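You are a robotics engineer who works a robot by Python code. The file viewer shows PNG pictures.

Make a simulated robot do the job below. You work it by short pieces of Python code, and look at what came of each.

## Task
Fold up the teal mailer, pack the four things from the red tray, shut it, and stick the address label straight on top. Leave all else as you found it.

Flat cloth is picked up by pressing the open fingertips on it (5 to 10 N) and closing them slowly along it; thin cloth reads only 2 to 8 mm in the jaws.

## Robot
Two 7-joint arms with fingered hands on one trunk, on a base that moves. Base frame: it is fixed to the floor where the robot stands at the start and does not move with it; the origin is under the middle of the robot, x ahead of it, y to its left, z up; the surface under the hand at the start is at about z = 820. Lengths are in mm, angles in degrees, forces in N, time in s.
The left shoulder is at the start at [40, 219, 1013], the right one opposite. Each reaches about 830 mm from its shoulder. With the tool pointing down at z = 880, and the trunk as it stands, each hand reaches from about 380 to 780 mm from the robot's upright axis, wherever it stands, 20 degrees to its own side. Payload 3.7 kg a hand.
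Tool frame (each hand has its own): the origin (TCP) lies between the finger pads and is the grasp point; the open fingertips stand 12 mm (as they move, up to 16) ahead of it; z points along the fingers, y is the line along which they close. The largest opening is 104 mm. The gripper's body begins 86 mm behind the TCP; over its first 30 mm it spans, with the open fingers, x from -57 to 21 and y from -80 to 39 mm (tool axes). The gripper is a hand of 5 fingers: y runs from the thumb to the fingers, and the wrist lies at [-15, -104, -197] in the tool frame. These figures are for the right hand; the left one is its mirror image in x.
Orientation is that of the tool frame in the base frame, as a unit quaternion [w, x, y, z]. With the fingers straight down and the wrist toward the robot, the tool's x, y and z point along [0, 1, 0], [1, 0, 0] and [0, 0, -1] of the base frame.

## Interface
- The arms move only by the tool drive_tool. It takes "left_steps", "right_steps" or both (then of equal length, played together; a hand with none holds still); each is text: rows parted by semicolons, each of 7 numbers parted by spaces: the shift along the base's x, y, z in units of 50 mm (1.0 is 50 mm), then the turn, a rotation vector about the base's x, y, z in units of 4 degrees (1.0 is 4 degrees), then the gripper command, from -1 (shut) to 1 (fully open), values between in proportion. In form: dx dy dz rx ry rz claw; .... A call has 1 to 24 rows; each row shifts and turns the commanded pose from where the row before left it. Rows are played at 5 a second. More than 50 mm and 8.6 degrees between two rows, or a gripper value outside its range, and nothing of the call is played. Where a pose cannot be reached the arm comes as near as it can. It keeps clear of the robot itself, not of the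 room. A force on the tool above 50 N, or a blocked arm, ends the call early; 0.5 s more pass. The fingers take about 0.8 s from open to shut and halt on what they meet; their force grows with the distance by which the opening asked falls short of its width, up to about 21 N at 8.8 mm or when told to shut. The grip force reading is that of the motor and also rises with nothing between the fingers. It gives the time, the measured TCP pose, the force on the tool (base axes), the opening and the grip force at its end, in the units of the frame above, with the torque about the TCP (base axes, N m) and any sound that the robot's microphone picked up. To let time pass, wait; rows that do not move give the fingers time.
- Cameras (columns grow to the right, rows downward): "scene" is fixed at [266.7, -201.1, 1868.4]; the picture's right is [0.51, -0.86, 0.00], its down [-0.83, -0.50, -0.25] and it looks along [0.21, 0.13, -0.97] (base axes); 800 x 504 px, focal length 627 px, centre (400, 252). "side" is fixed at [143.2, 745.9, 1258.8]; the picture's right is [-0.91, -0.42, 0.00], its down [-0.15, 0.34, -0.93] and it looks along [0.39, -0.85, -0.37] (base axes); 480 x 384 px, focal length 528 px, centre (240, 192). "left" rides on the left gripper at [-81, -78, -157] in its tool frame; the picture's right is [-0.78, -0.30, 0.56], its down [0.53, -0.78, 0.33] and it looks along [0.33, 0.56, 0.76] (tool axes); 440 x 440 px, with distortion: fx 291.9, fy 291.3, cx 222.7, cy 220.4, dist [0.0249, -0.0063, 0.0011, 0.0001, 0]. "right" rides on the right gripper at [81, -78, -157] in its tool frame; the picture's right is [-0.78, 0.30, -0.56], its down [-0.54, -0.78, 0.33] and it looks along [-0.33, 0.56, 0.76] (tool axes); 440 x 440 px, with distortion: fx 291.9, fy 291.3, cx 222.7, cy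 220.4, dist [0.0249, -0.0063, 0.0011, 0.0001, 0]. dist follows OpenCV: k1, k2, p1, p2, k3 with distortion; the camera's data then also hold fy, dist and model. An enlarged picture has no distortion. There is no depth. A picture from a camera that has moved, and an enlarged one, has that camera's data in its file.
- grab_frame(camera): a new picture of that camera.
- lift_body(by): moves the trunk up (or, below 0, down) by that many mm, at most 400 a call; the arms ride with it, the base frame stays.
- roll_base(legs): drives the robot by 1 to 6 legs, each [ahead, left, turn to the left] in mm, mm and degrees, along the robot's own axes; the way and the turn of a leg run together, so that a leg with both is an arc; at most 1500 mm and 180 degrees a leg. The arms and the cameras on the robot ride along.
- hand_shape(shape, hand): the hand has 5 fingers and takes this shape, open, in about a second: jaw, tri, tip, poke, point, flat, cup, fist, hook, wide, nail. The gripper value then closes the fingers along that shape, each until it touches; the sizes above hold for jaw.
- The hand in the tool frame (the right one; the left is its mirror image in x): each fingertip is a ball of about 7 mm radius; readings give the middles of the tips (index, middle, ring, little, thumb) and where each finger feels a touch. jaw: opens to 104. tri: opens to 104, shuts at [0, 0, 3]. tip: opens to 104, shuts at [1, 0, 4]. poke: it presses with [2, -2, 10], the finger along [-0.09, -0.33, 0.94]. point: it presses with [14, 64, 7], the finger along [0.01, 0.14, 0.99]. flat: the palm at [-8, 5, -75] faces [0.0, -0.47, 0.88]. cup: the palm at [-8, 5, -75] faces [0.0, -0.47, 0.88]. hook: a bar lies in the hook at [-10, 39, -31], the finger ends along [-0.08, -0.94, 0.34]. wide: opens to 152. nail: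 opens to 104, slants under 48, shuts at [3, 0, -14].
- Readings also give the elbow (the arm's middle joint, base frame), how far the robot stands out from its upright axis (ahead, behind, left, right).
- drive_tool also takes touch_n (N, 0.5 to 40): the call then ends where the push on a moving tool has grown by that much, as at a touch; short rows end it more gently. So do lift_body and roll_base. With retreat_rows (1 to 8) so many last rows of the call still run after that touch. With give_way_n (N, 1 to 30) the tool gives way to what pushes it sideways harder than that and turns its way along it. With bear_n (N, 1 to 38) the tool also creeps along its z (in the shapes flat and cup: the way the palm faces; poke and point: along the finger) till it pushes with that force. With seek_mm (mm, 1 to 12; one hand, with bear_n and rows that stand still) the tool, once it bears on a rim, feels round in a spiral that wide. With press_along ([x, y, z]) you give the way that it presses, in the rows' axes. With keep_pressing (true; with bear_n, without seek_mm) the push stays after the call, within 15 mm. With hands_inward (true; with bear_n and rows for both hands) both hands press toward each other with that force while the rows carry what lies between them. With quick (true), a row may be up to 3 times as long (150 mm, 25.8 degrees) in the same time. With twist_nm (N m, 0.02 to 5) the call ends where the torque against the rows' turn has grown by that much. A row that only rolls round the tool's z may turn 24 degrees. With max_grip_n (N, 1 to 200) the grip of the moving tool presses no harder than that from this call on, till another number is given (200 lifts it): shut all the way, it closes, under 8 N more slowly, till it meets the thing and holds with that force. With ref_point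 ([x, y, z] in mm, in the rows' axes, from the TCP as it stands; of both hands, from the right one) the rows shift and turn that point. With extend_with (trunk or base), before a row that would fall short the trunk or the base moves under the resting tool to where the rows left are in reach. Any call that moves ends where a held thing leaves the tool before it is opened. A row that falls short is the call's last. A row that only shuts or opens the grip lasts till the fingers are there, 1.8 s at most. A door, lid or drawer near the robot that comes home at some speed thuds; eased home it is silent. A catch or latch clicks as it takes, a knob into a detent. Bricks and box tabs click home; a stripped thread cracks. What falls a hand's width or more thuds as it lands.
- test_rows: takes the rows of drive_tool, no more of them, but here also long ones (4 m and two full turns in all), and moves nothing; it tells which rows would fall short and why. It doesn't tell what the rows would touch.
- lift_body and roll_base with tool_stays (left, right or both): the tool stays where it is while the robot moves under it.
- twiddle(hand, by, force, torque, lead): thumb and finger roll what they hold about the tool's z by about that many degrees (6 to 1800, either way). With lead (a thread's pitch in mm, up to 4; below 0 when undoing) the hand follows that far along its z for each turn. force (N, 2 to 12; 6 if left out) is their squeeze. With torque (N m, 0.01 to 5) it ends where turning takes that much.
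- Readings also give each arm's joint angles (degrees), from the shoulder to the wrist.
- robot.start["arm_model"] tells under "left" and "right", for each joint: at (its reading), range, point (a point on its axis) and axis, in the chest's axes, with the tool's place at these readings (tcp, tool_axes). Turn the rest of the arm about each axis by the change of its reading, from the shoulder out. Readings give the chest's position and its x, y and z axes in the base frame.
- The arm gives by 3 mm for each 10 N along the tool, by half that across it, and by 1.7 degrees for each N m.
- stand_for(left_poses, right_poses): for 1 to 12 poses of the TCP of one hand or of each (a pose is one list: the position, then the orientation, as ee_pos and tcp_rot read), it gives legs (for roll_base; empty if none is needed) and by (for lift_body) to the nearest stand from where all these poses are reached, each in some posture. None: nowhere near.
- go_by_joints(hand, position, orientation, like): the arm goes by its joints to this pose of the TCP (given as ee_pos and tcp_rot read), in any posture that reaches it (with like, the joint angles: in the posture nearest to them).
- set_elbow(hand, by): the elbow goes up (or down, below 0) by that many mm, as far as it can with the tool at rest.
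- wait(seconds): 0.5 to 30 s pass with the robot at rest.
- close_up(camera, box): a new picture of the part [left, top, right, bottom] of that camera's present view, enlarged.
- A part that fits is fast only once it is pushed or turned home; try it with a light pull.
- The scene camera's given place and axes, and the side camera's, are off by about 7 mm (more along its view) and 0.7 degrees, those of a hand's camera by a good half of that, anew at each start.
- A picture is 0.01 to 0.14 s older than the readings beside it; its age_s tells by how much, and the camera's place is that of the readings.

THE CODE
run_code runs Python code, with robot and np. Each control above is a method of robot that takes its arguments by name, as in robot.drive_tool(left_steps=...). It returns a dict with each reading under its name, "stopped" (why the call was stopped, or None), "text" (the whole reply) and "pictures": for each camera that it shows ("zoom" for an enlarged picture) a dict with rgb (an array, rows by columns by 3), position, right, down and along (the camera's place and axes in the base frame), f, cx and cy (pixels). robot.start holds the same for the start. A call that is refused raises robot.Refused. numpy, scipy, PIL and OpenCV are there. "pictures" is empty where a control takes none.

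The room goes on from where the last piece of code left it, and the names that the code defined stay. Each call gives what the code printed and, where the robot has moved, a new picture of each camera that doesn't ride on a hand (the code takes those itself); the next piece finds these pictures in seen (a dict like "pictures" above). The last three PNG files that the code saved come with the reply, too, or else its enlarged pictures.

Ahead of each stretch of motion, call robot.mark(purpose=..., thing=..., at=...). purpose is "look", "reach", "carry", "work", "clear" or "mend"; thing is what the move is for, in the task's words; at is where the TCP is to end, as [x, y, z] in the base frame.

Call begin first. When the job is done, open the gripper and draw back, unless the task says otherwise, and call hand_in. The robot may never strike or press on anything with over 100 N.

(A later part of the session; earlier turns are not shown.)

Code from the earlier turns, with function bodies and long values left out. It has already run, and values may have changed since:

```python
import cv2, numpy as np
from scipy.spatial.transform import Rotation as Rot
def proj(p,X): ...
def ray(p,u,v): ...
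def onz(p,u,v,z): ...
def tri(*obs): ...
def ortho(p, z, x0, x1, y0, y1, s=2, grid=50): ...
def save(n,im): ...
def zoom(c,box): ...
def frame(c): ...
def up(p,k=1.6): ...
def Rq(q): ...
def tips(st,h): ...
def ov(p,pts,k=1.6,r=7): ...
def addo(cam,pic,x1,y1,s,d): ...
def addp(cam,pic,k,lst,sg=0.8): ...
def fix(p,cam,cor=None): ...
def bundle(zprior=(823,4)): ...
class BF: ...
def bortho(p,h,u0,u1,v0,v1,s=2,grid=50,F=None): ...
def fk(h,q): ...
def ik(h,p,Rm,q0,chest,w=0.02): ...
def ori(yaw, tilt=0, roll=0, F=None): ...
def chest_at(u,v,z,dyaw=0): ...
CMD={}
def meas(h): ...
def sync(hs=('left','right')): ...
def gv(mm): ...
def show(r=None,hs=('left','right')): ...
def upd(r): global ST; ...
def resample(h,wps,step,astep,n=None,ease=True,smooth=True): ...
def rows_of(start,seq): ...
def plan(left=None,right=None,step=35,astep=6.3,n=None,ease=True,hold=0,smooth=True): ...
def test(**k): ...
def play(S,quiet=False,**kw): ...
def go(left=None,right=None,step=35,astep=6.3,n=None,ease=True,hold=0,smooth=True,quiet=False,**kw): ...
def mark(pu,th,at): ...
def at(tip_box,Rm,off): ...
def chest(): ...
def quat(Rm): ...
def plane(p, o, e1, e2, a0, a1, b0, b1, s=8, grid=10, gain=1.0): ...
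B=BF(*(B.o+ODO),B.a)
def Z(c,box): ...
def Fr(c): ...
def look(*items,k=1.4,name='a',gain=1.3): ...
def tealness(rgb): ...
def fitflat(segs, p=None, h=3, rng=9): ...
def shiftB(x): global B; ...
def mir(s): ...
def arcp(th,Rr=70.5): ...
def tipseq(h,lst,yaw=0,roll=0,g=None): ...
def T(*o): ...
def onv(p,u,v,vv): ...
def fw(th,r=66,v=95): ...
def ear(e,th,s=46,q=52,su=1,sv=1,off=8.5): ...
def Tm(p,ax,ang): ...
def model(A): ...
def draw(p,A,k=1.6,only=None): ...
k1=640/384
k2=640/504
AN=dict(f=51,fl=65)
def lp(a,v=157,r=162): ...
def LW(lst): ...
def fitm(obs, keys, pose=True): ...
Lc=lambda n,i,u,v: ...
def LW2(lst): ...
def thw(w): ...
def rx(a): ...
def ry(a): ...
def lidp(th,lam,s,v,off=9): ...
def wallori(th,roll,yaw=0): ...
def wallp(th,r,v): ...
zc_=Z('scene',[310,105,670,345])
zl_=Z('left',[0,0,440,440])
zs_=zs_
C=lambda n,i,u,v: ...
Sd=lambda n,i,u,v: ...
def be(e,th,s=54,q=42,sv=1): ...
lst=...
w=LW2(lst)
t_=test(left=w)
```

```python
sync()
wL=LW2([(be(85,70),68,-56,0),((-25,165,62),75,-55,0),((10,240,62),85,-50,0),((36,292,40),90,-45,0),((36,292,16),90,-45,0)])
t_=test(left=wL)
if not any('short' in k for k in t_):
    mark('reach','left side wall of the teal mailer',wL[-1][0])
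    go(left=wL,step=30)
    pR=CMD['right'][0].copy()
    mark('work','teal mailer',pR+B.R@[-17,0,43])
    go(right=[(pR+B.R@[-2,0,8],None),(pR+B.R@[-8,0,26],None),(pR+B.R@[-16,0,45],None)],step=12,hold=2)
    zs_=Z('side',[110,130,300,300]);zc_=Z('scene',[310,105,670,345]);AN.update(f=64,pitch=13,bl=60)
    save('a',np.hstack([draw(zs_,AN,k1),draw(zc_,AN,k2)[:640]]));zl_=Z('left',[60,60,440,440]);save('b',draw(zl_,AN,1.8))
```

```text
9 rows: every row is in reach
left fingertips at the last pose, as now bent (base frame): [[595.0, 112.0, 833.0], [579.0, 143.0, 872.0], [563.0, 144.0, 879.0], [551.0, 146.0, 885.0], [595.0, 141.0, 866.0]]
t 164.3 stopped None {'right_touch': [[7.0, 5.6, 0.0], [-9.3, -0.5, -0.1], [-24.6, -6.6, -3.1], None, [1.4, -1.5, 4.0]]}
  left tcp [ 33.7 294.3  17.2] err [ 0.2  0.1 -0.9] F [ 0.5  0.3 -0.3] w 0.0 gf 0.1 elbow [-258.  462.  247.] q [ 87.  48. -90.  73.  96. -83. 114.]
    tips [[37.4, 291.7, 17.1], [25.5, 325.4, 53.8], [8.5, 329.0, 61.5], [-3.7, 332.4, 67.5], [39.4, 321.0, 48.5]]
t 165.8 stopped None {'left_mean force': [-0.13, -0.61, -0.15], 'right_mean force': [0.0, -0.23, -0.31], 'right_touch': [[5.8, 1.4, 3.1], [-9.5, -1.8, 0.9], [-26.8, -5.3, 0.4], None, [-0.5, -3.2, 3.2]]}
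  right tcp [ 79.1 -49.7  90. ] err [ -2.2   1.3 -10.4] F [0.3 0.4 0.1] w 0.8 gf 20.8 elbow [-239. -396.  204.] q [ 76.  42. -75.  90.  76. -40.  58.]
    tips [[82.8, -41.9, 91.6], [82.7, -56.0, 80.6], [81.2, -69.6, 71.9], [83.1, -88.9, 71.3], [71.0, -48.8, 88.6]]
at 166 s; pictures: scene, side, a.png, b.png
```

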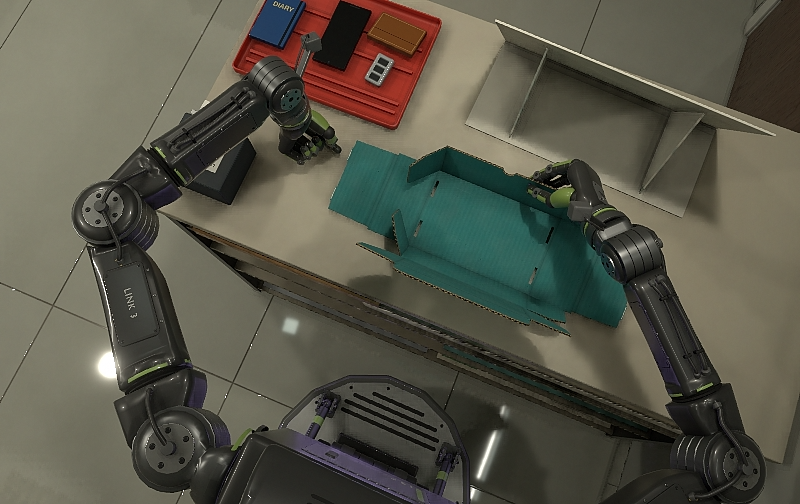

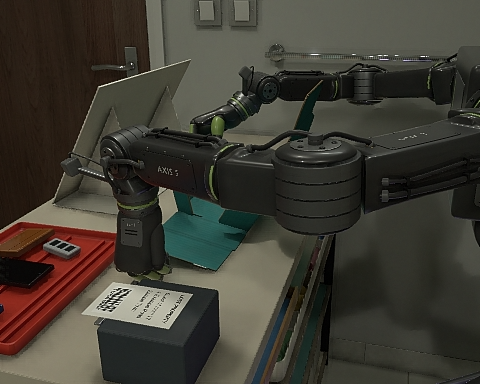

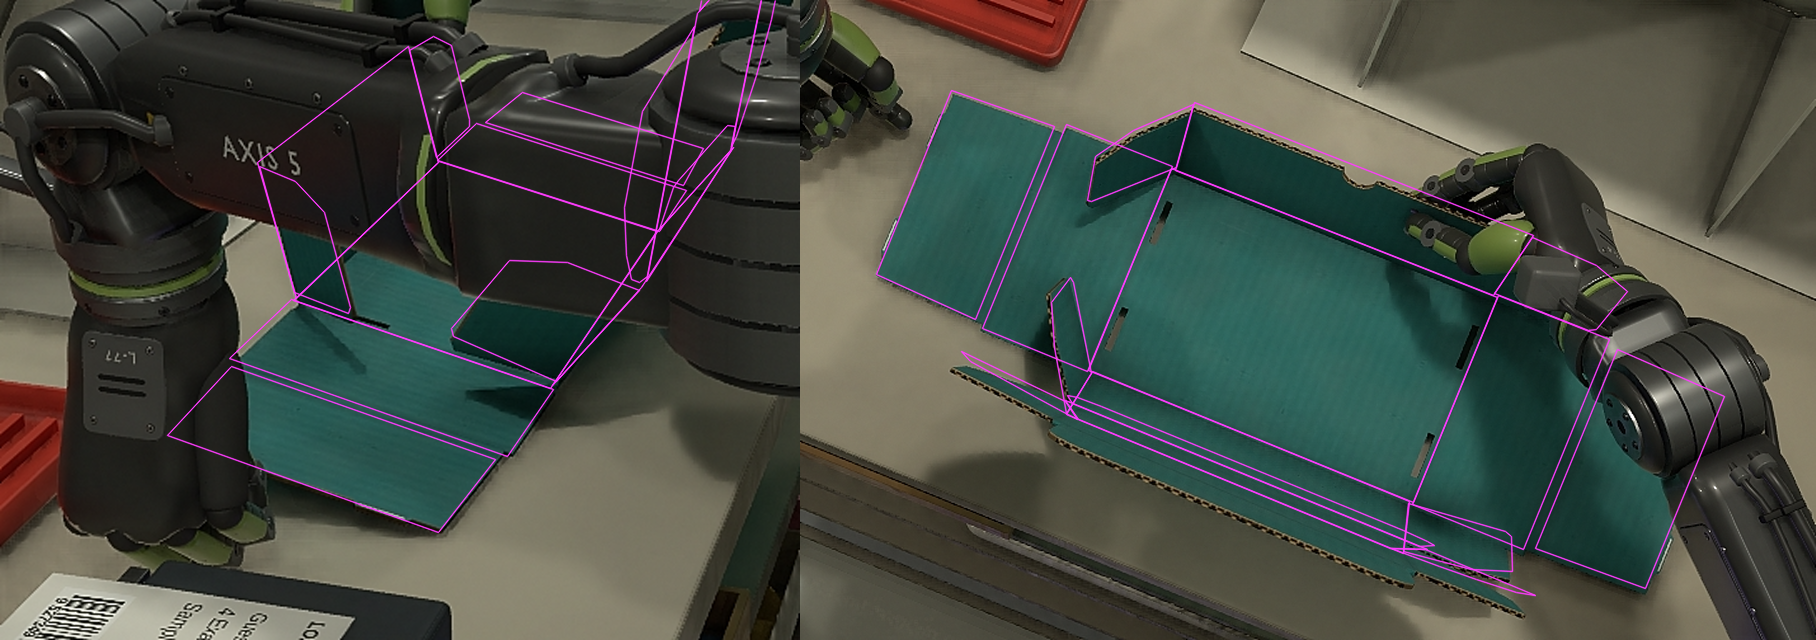

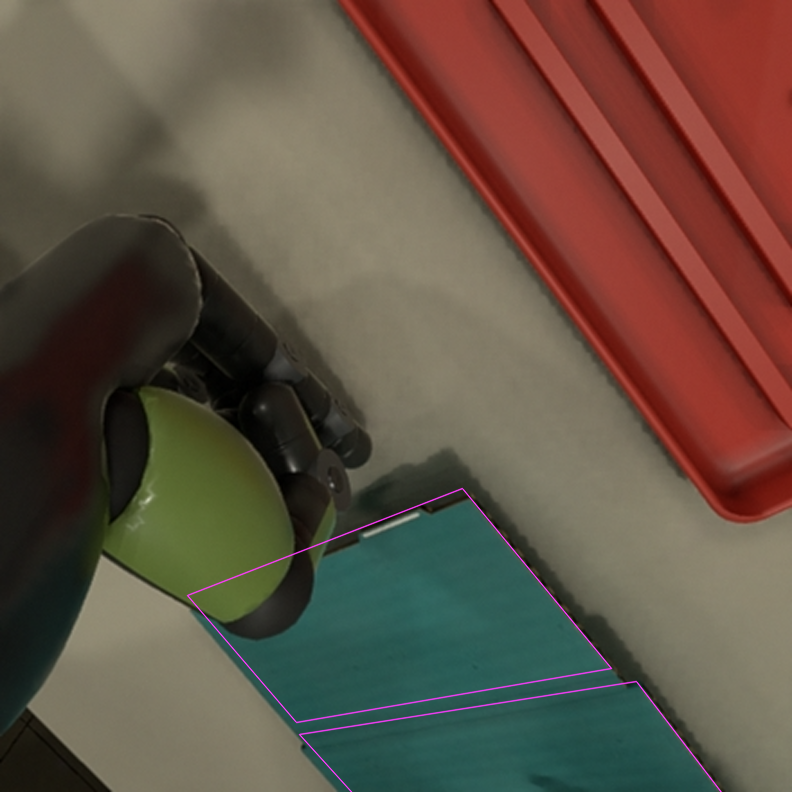

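```python
show()
a=Fr('scene');b=Fr('side')
save('a',draw(a,AN,1.8));save('b',draw(b,AN,2.4))
```

```text
t 165.8 stopped None {'left_mean force': [-0.13, -0.61, -0.15], 'right_mean force': [0.0, -0.23, -0.31], 'right_touch': [[5.8, 1.4, 3.1], [-9.5, -1.8, 0.9], [-26.8, -5.3, 0.4], None, [-0.5, -3.2, 3.2]]}
  left tcp [ 33.9 294.4  16.9] err [ 0.4  0.3 -1.2] F [-0.4  0.2  0. ] w 0.0 gf 0.0 elbow [-258.  464.  247.] q [ 87.  49. -90.  73.  96. -83. 114.]
    tips [[37.6, 291.9, 16.8], [25.7, 325.6, 53.5], [8.7, 329.1, 61.2], [-3.5, 332.5, 67.3], [39.6, 321.2, 48.2]]
  right tcp [ 79.1 -49.7  90. ] err [ -2.2   1.3 -10.4] F [0.3 0.4 0.1] w 0.8 gf 20.8 elbow [-239. -396.  204.] q [ 76.  42. -75.  90.  76. -40.  58.]
    tips [[82.8, -41.9, 91.6], [82.7, -56.0, 80.6], [81.2, -69.6, 71.9], [83.1, -88.9, 71.3], [71.0, -48.8, 88.6]]
at 166 s; pictures: a.png, b.png
```

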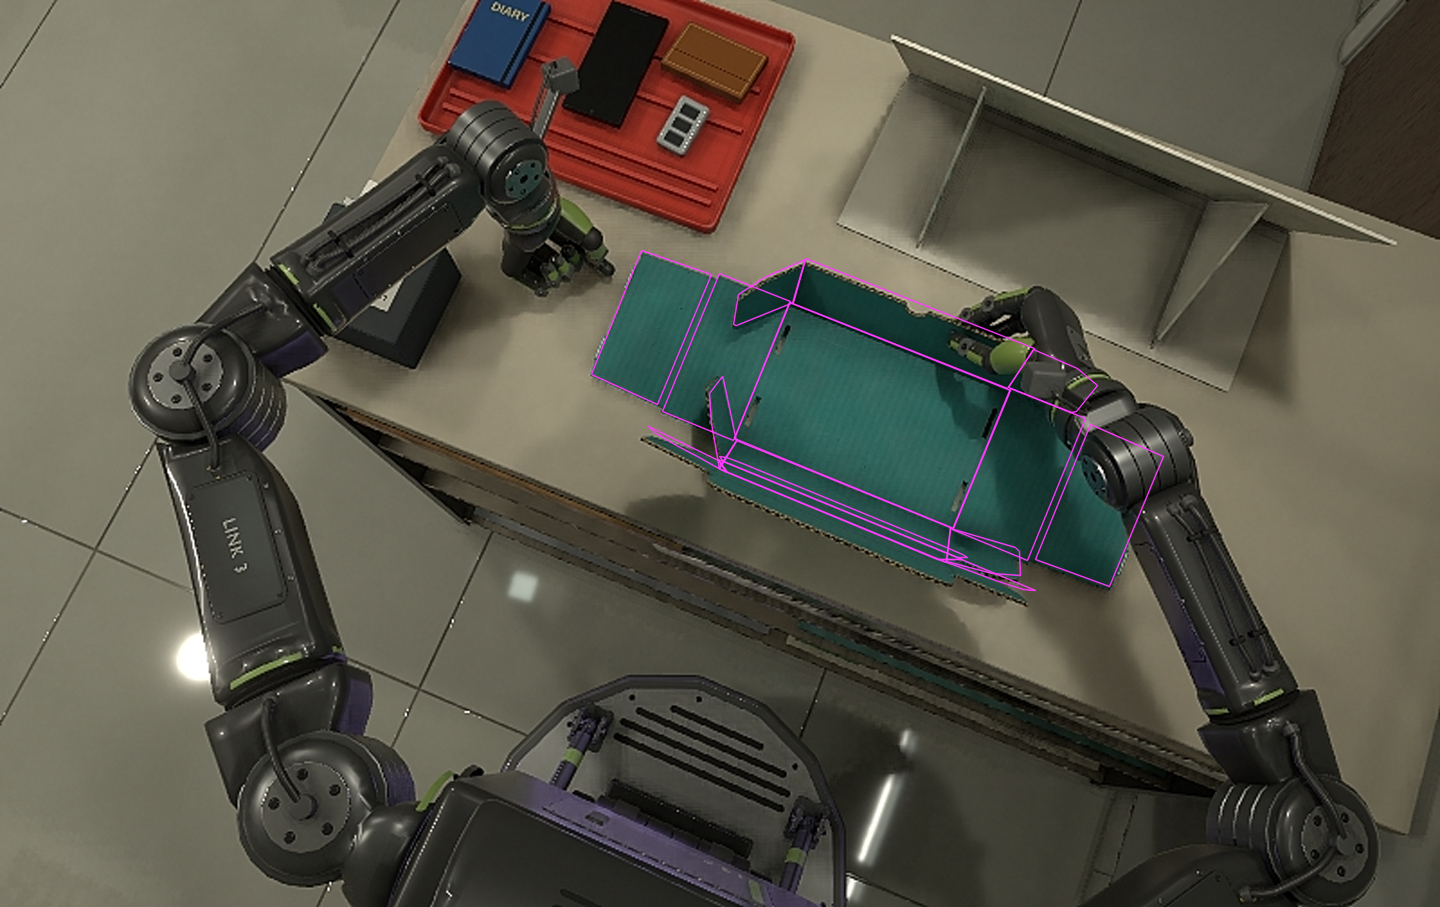

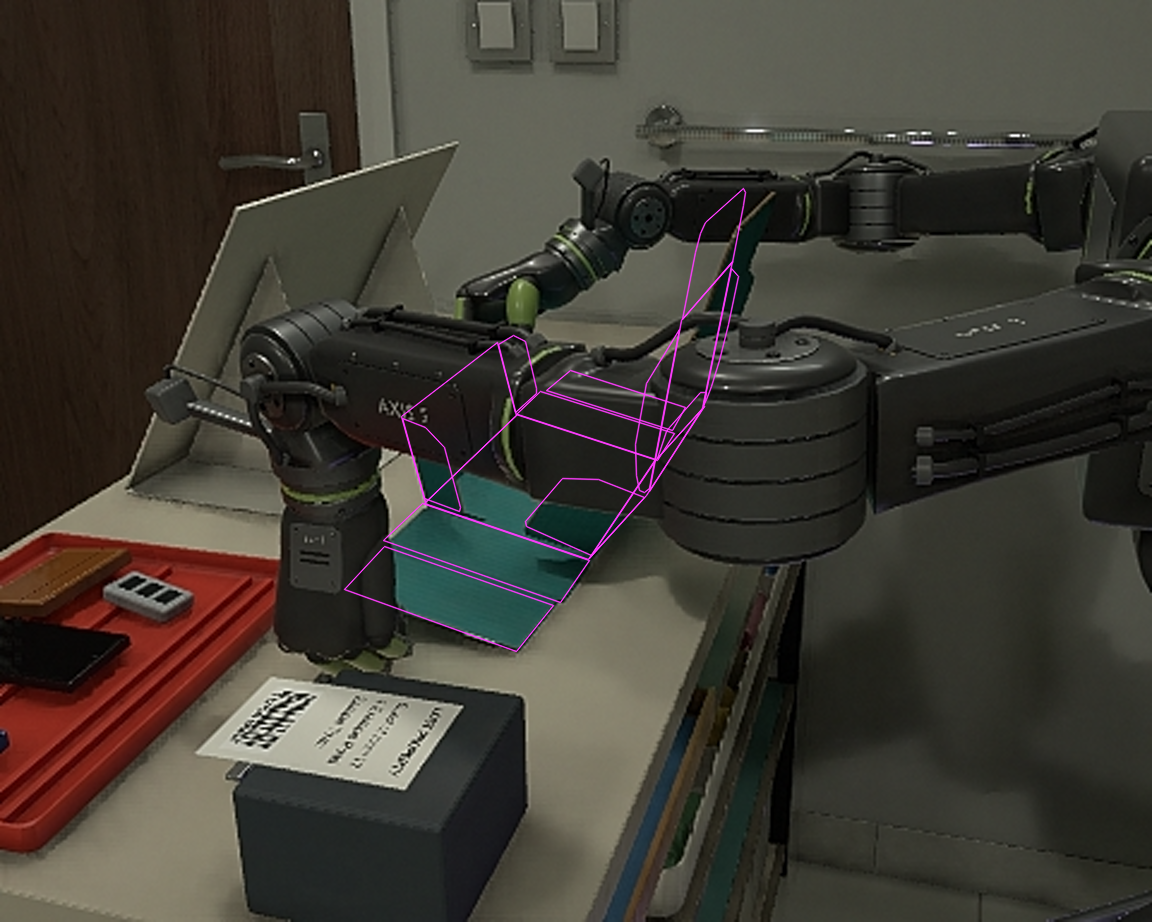

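```python
sync(['right'])
W=LW2([((37,283,11.5),90,-45,0),((37,255,11),90,-45,0)])
mark('reach','left side flap of the mailer',W[-1][0])
r=go(left=W,step=14,n=5)
look(('scene',[300,110,480,270]),('side',[120,200,280,320]))
p=Fr('left');save('b',np.clip(up(p,1.6)*1.3,0,255))
```

```text
t 167.3 stopped None {'right_touch': [[7.9, 0.7, 4.0], [-9.7, -2.4, 2.2], [-26.4, -5.6, 0.5], None, [-0.5, -2.8, 3.0]]}
  left tcp [ 34.  258.2  12.1] err [-0.5  1.1 -1. ] F [-0.5  0.3 -0.5] w 0.0 gf 0.0 elbow [-246.  453.  244.] q [ 86.  45. -90.  75.  95. -83. 119.]
    tips [[37.7, 255.7, 12.0], [25.7, 289.4, 48.7], [8.8, 292.9, 56.4], [-3.4, 296.3, 62.5], [39.6, 285.0, 43.4]]
at 167 s; pictures: scene, side, a.png, b.png
```

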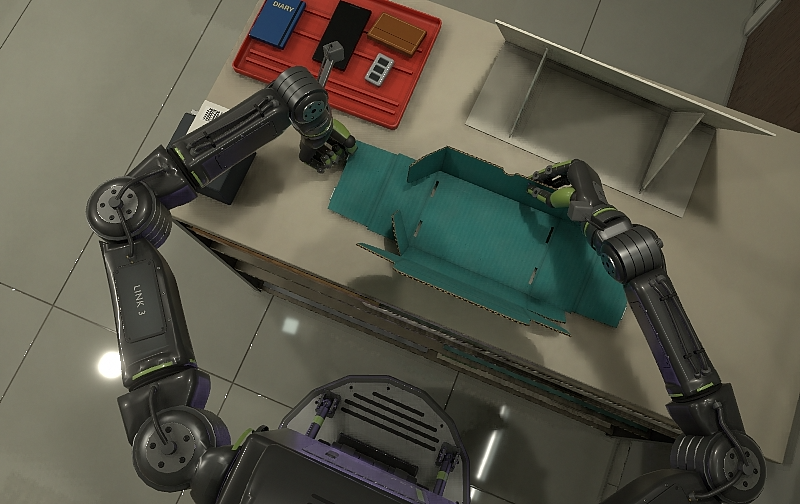

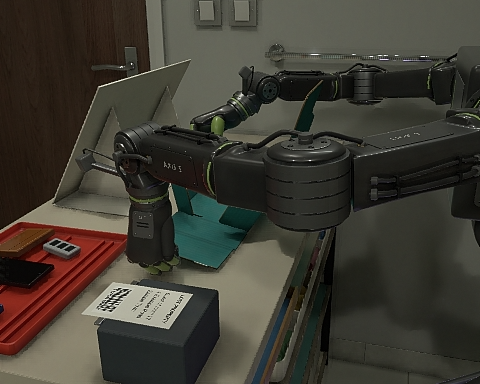

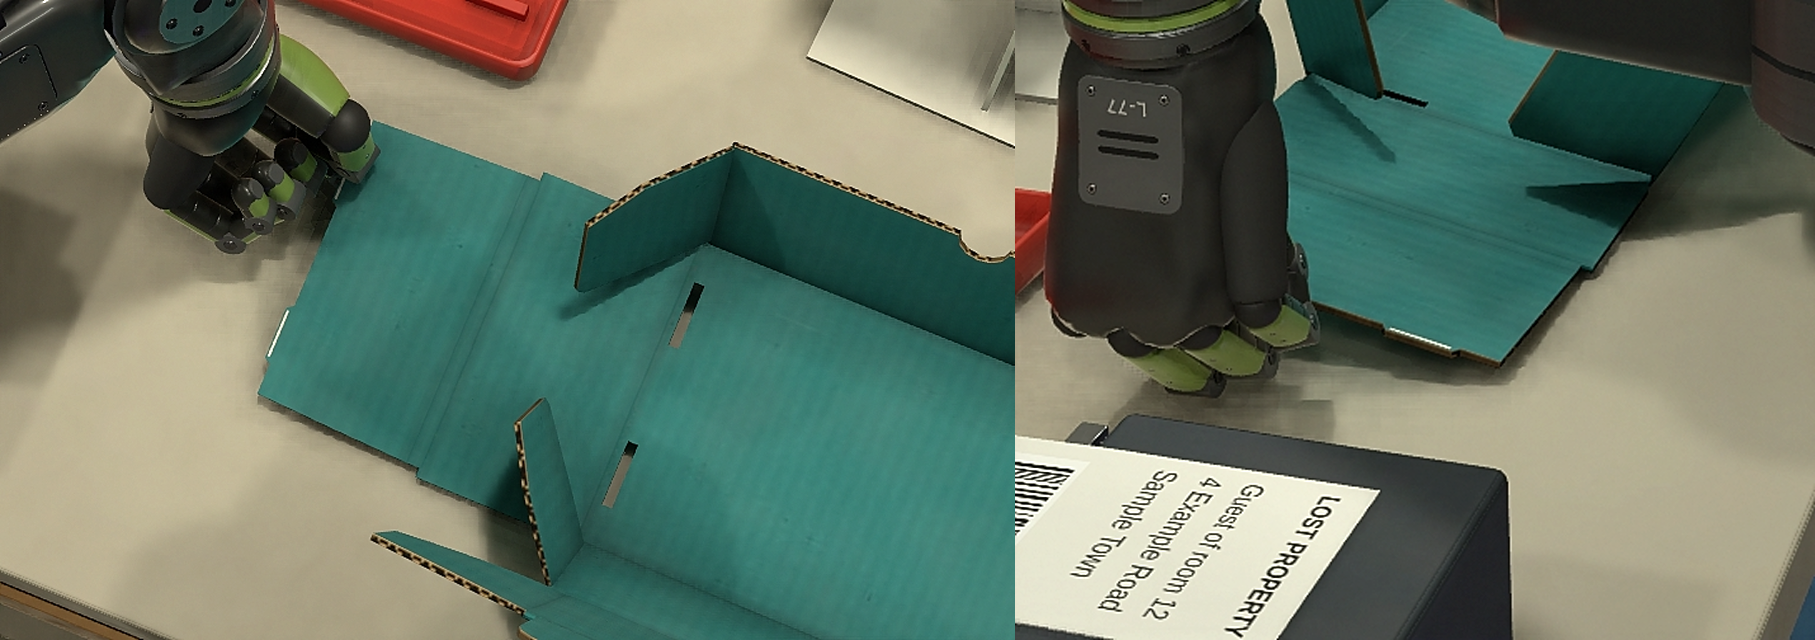

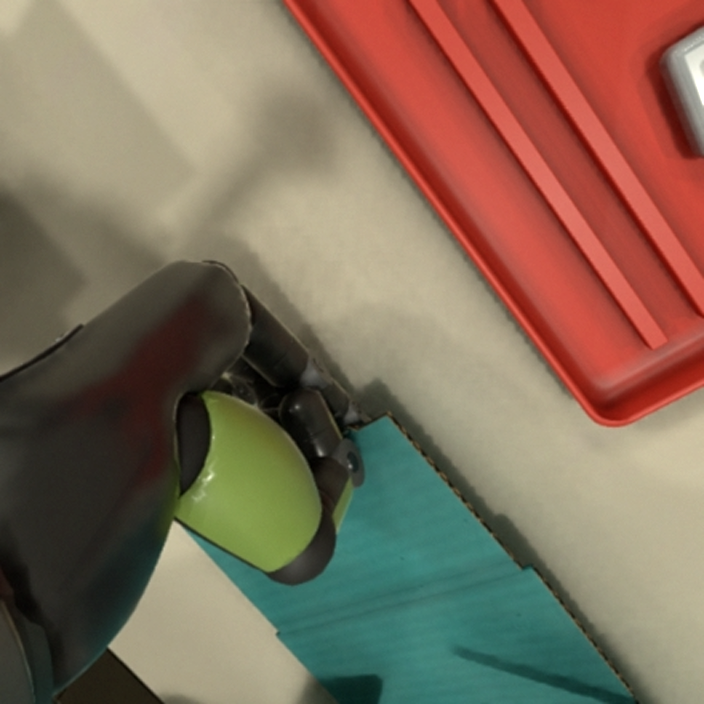

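```python
Rr=meas('right')[1]
for th in(78,85,92,100,105): print(th,np.degrees(Rot.from_matrix(Rr@wallori(th,42).T).magnitude()).round(1))
mark('work','mailer: lower it on the table',B.w([96,-50.5,58]))
r=go(right=[(B.w([88,-50,75]),None),(B.w([95.5,-50.5,59]),wallori(92,42))],n=6,hold=2)
show(hs=['left'])
look(('scene',[310,110,650,380]),('side',[120,160,320,320]))
```

```text
78 14.1
85 7.4
92 2.9
100 8.7
105 13.5
t 169.1 stopped None {'left_mean force': [0.21, 0.04, 1.08], 'left_touch': [[-5.4, 4.3, 10.8], None, None, None, None], 'right_mean force': [-0.64, 0.69, 3.38], 'right_touch': [[8.6, 2.4, 3.0], [-9.0, -1.0, 0.6], [-25.8, -4.2, -1.5], None, [-0.2, -4.8, 4.3]]}
  right tcp [ 94.9 -50.7  61.9] err [-0.6 -0.2  2.9] F [-1.  -0.4  2.8] w 0.0 gf 21.8 elbow [-240. -388.  188.] q [ 73.  40. -75.  86.  72. -37.  61.]
    tips [[100.4, -41.5, 64.4], [98.4, -57.1, 53.8], [96.2, -70.6, 43.7], [97.2, -90.0, 43.0], [87.1, -47.9, 60.3]]
t 169.1 stopped None {'left_mean force': [0.21, 0.04, 1.08], 'left_touch': [[-5.4, 4.3, 10.8], None, None, None, None], 'right_mean force': [-0.64, 0.69, 3.38], 'right_touch': [[8.6, 2.4, 3.0], [-9.0, -1.0, 0.6], [-25.8, -4.2, -1.5], None, [-0.2, -4.8, 4.3]]}
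  left tcp [ 33.8 258.2  12.4] err [-0.7  1.1 -0.7] F [0.8 1.1 0.4] w 0.0 gf 0.0 elbow [-246.  453.  244.] q [ 86.  45. -90.  75.  95. -83. 119.]
    tips [[35.5, 256.9, 9.4], [25.6, 289.4, 49.0], [8.6, 293.0, 56.7], [-3.6, 296.4, 62.7], [39.5, 285.0, 43.7]]
at 169 s; pictures: scene, side, a.png
```

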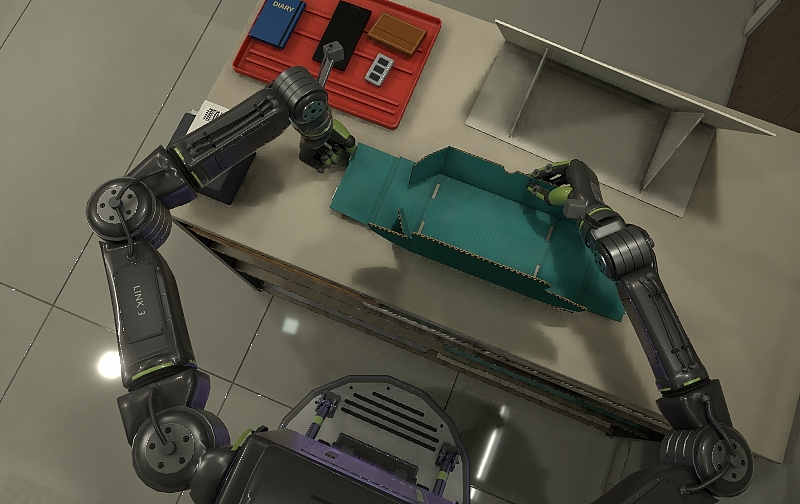

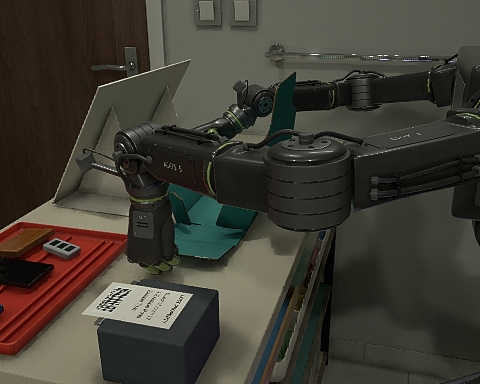

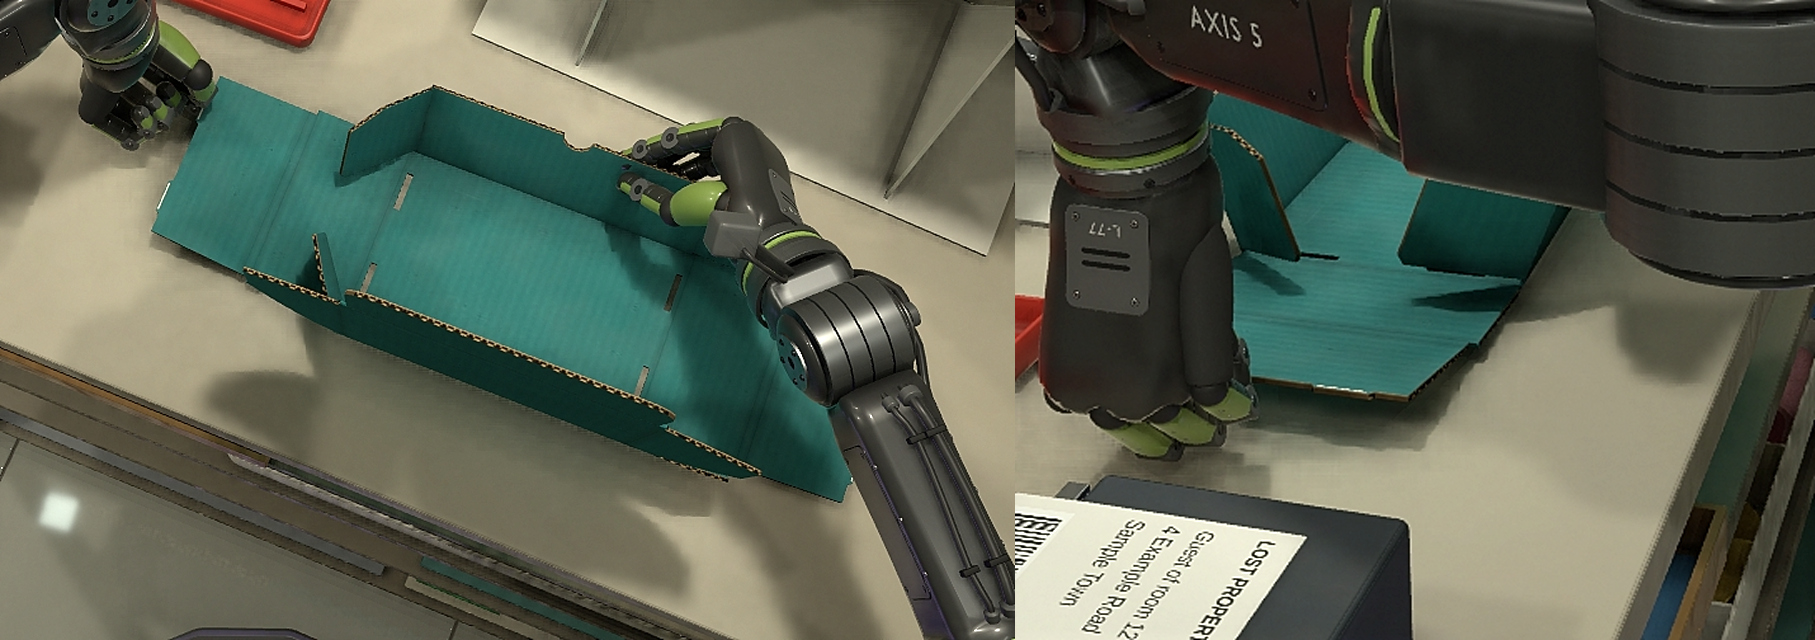

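```python
AN['pitch']=0
def sp(al,be_,r,u=38,off=8.5,sv=1):
    a=np.radians(al);b=np.radians(al+be_);m=np.radians(al+be_/2)
    v=113.8+75.5*np.cos(a)+6.7*np.cos(m)+r*np.cos(b)+off*np.sin(b);h=1.5+75.5*np.sin(a)+6.7*np.sin(m)+r*np.sin(b)-off*np.cos(b)
    return (u,sv*v,h)
print([np.round(sp(a_,0,57),0) for a_ in(8,20,40,60,80,90)],np.round(sp(90,45,57)))
W=LW2([(sp(a_,0,57),90,-45,0) for a_ in(12,25,40,55,70,82,90)])
r=test(left=W,step=18)
```

```text
[array([ 38., 253.,  12.]), array([ 38., 248.,  41.]), array([ 38., 226.,  84.]), array([ 38., 191., 118.]), array([ 38., 146., 137.]), array([ 38., 122., 141.])] [ 38.  77. 130.]
14 rows: every row is in reach
left fingertips at the last pose, as now bent (base frame): [[618.0, -56.0, 958.0], [603.0, -25.0, 997.0], [587.0, -24.0, 1004.0], [574.0, -22.0, 1011.0], [618.0, -27.0, 992.0]]
at 169 s; pictures: scene, side
```

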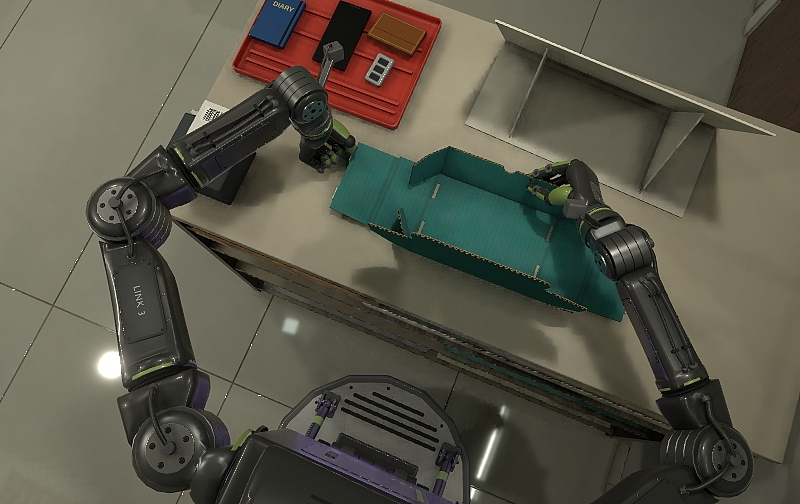

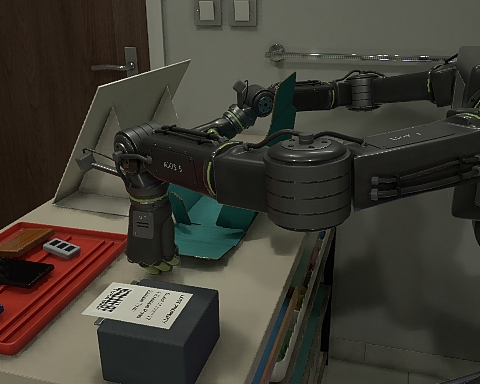

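```python
mark('work','left side wall of the mailer',W[-1][0])
S=plan(left=W,n=16)
Sr=plan(right=[(B.w([96,-50.5,53]),None)],n=2)['right']
S['right']=Sr+[Sr[-1]]*14
r=play(S)
look(('scene',[310,110,650,380]),('side',[120,100,320,300]))
```

```text
t 172.7 stopped None {'left_touch': [[-1.8, -3.3, 7.2], None, None, None, None], 'right_touch': [[8.1, 3.9, 1.9], [-10.2, -1.0, 1.4], [-26.2, -5.5, -2.9], None, [-0.6, -2.8, 3.6]]}
  left tcp [ 35.3 125.9 140.3] err [-0.2  1.5 -2.5] F [-0.4  0.3 -0.5] w 0.0 gf 0.1 elbow [-201.  376.  303.] q [ 98.  30. -86.  74. 100. -94. 135.]
    tips [[36.6, 123.3, 138.3], [27.1, 157.0, 177.0], [10.2, 160.5, 184.7], [-2.1, 163.8, 190.8], [41.0, 152.6, 171.6]]
  right tcp [ 96.5 -50.4  58.7] err [0.5 0.1 5.7] F [2.  0.6 7.9] w 0.0 gf 20.6 elbow [-235. -384.  188.] q [ 73.  40. -77.  86.  72. -36.  60.]
    tips [[102.5, -41.8, 59.8], [99.8, -56.9, 49.9], [97.0, -71.9, 40.3], [98.7, -89.7, 39.7], [89.2, -48.3, 57.7]]
at 173 s; pictures: scene, side, a.png
```

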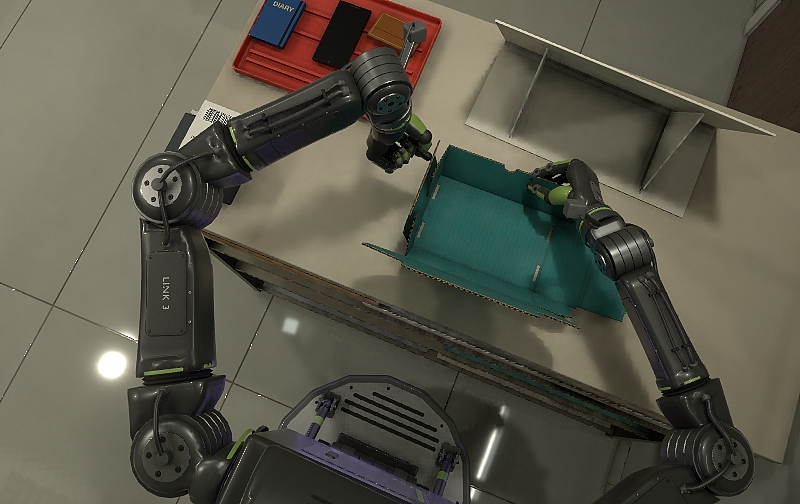

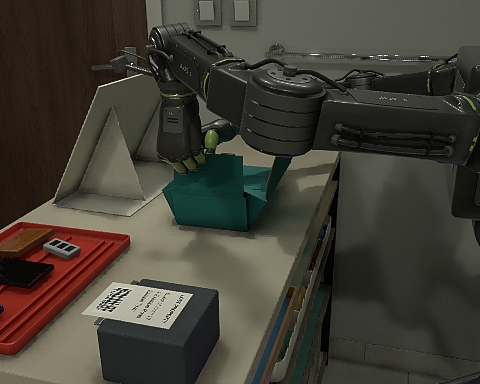

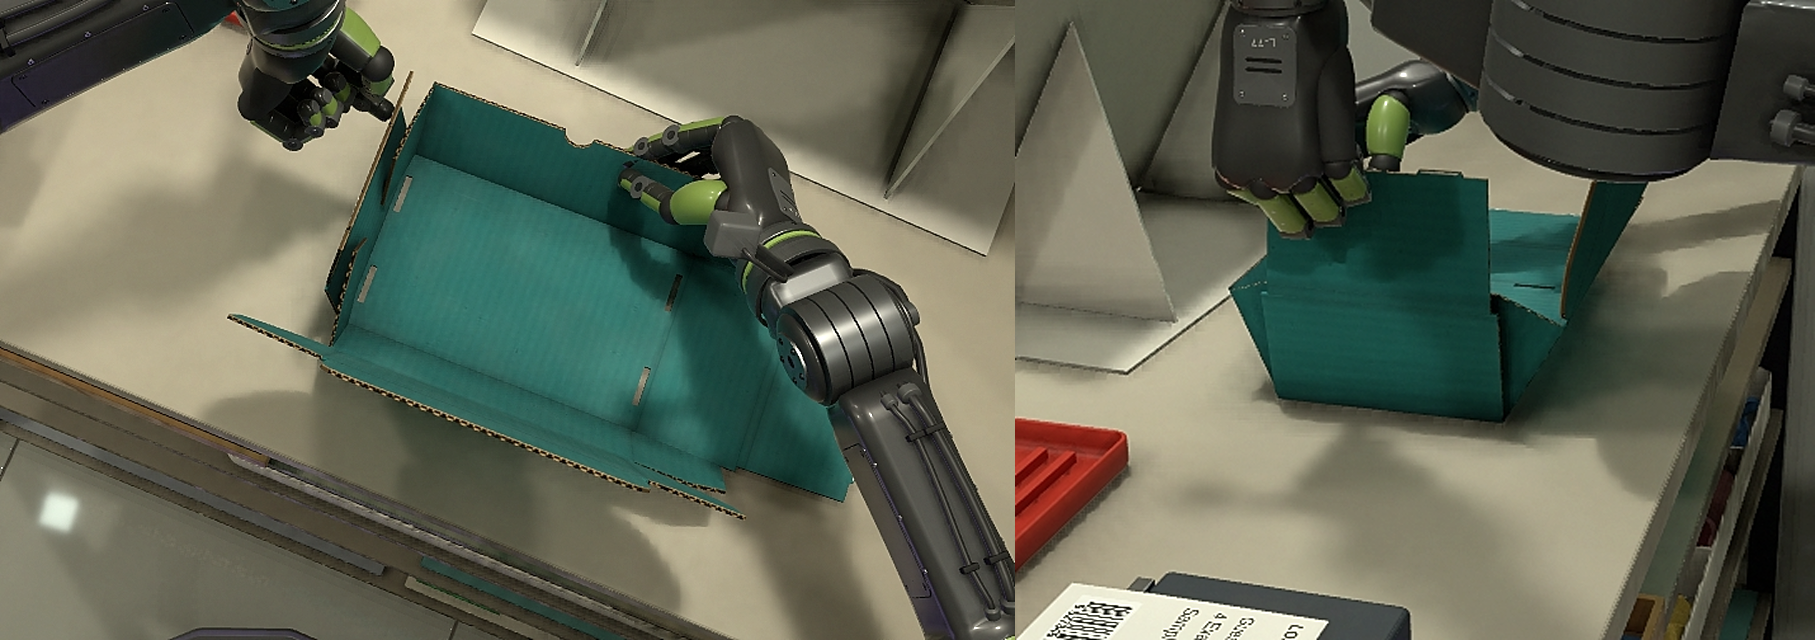

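```python
AN.update(ol=80,sl=10,il=10,fl=80,bl=80,b=55,f=62)
zc_=Z('scene',[330,110,630,380]);zs_=Z('side',[140,120,300,260])
print(zc_['rgb'].shape,zs_['rgb'].shape)
save('a',np.clip(draw(zc_,AN,1.8)*1.3,0,255));save('b',np.clip(draw(zs_,AN,2.4)*1.5,0,255))
```

```text
(504, 800, 3) (384, 480, 3)
at 173 s; pictures: a.png, b.png
```

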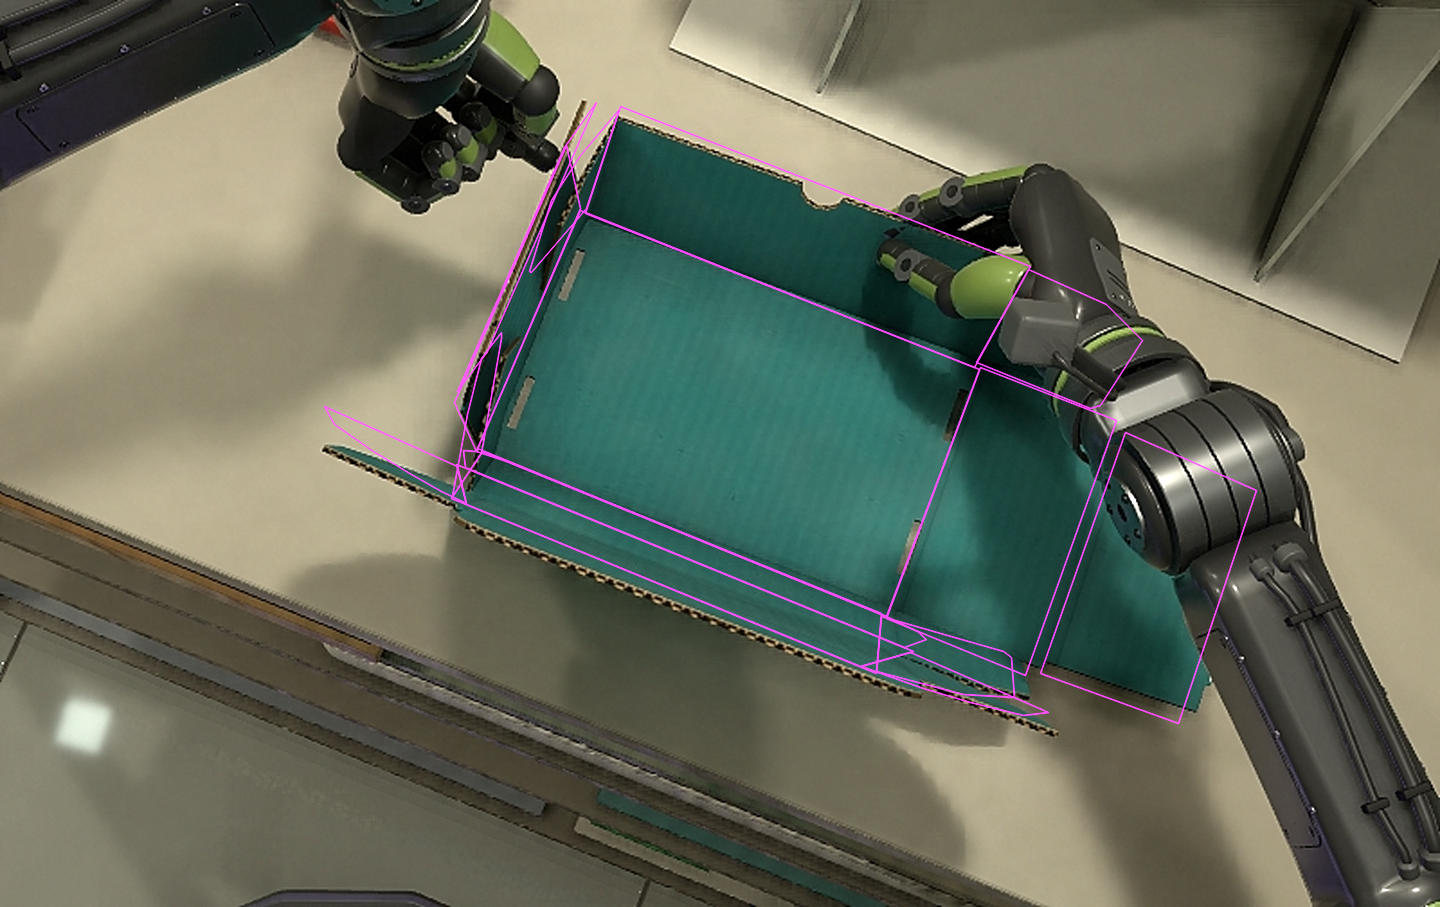

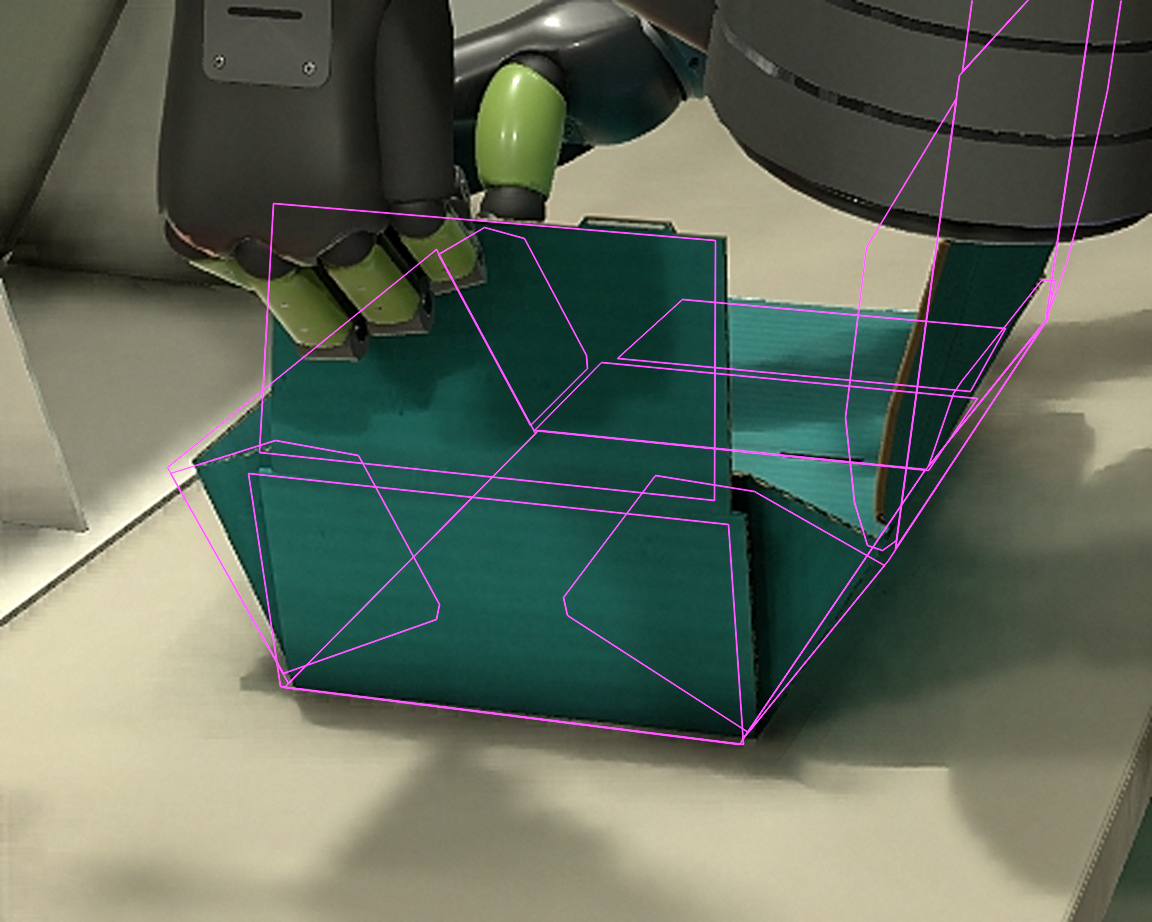

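```python
C=lambda n,i,u,v:(zc_,1.8,n,i,u,v)
Sd=lambda n,i,u,v:(zs_,2.4,n,i,u,v)
fitm([Sd('ol',0,288,686),Sd('ol',3,755,737),Sd('ol',2,745,515),Sd('il',2,727,237),Sd('f',1,193,462),Sd('b',1,878,540),C('f',1,618,117),C('ir',2,1197,712),C('il',1,584,102),C('base',0,585,215),C('wl',4,325,448),C('wr',4,1056,734)],['f','b','ol','sl','lid'])
AN.update(fl=88,bl=88)
save('a',np.clip(draw(zc_,AN,1.8)*1.3,0,255));save('b',np.clip(draw(zs_,AN,2.4)*1.5,0,255))
show()
```

```text
shift [ 1.1 -4.6  1.6] {'f': 66.6, 'b': 60.6, 'ol': 80.8, 'sl': 3.0, 'lid': 9.4} res [0.5, -0.8, 0.3, -0.5, -0.3, -0.2, -1.5, 0.3, -0.3, -1.0, 0.4, -1.3, 0.1, 0.1, -1.1, 0.1, 0.4, -0.3, -1.2, 0.3, 6.6, 2.1, -7.8, -3.1]
t 172.7 stopped None {'left_touch': [[-1.8, -3.3, 7.2], None, None, None, None], 'right_touch': [[8.1, 3.9, 1.9], [-10.2, -1.0, 1.4], [-26.2, -5.5, -2.9], None, [-0.6, -2.8, 3.6]]}
  left tcp [ 37.8 129.5 140.3] err [-0.1  1.5 -2.5] F [-0.3  0.4 -0.5] w 0.0 gf 0.1 elbow [-191.  386.  303.] q [ 98.  30. -86.  74. 100. -94. 135.]
    tips [[39.0, 126.9, 138.3], [30.4, 160.8, 177.0], [13.6, 164.8, 184.7], [1.5, 168.4, 190.8], [44.2, 156.0, 171.6]]
  right tcp [ 94.  -48.4  58.7] err [0.5 0.1 5.7] F [2.  0.6 7.9] w 0.0 gf 20.6 elbow [-246. -372.  188.] q [ 73.  40. -77.  86.  72. -36.  60.]
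    tips [[100.3, -40.0, 59.8], [97.2, -55.0, 49.9], [94.0, -70.0, 40.3], [95.2, -87.7, 39.7], [86.8, -46.1, 57.7]]
at 173 s; pictures: a.png, b.png
```

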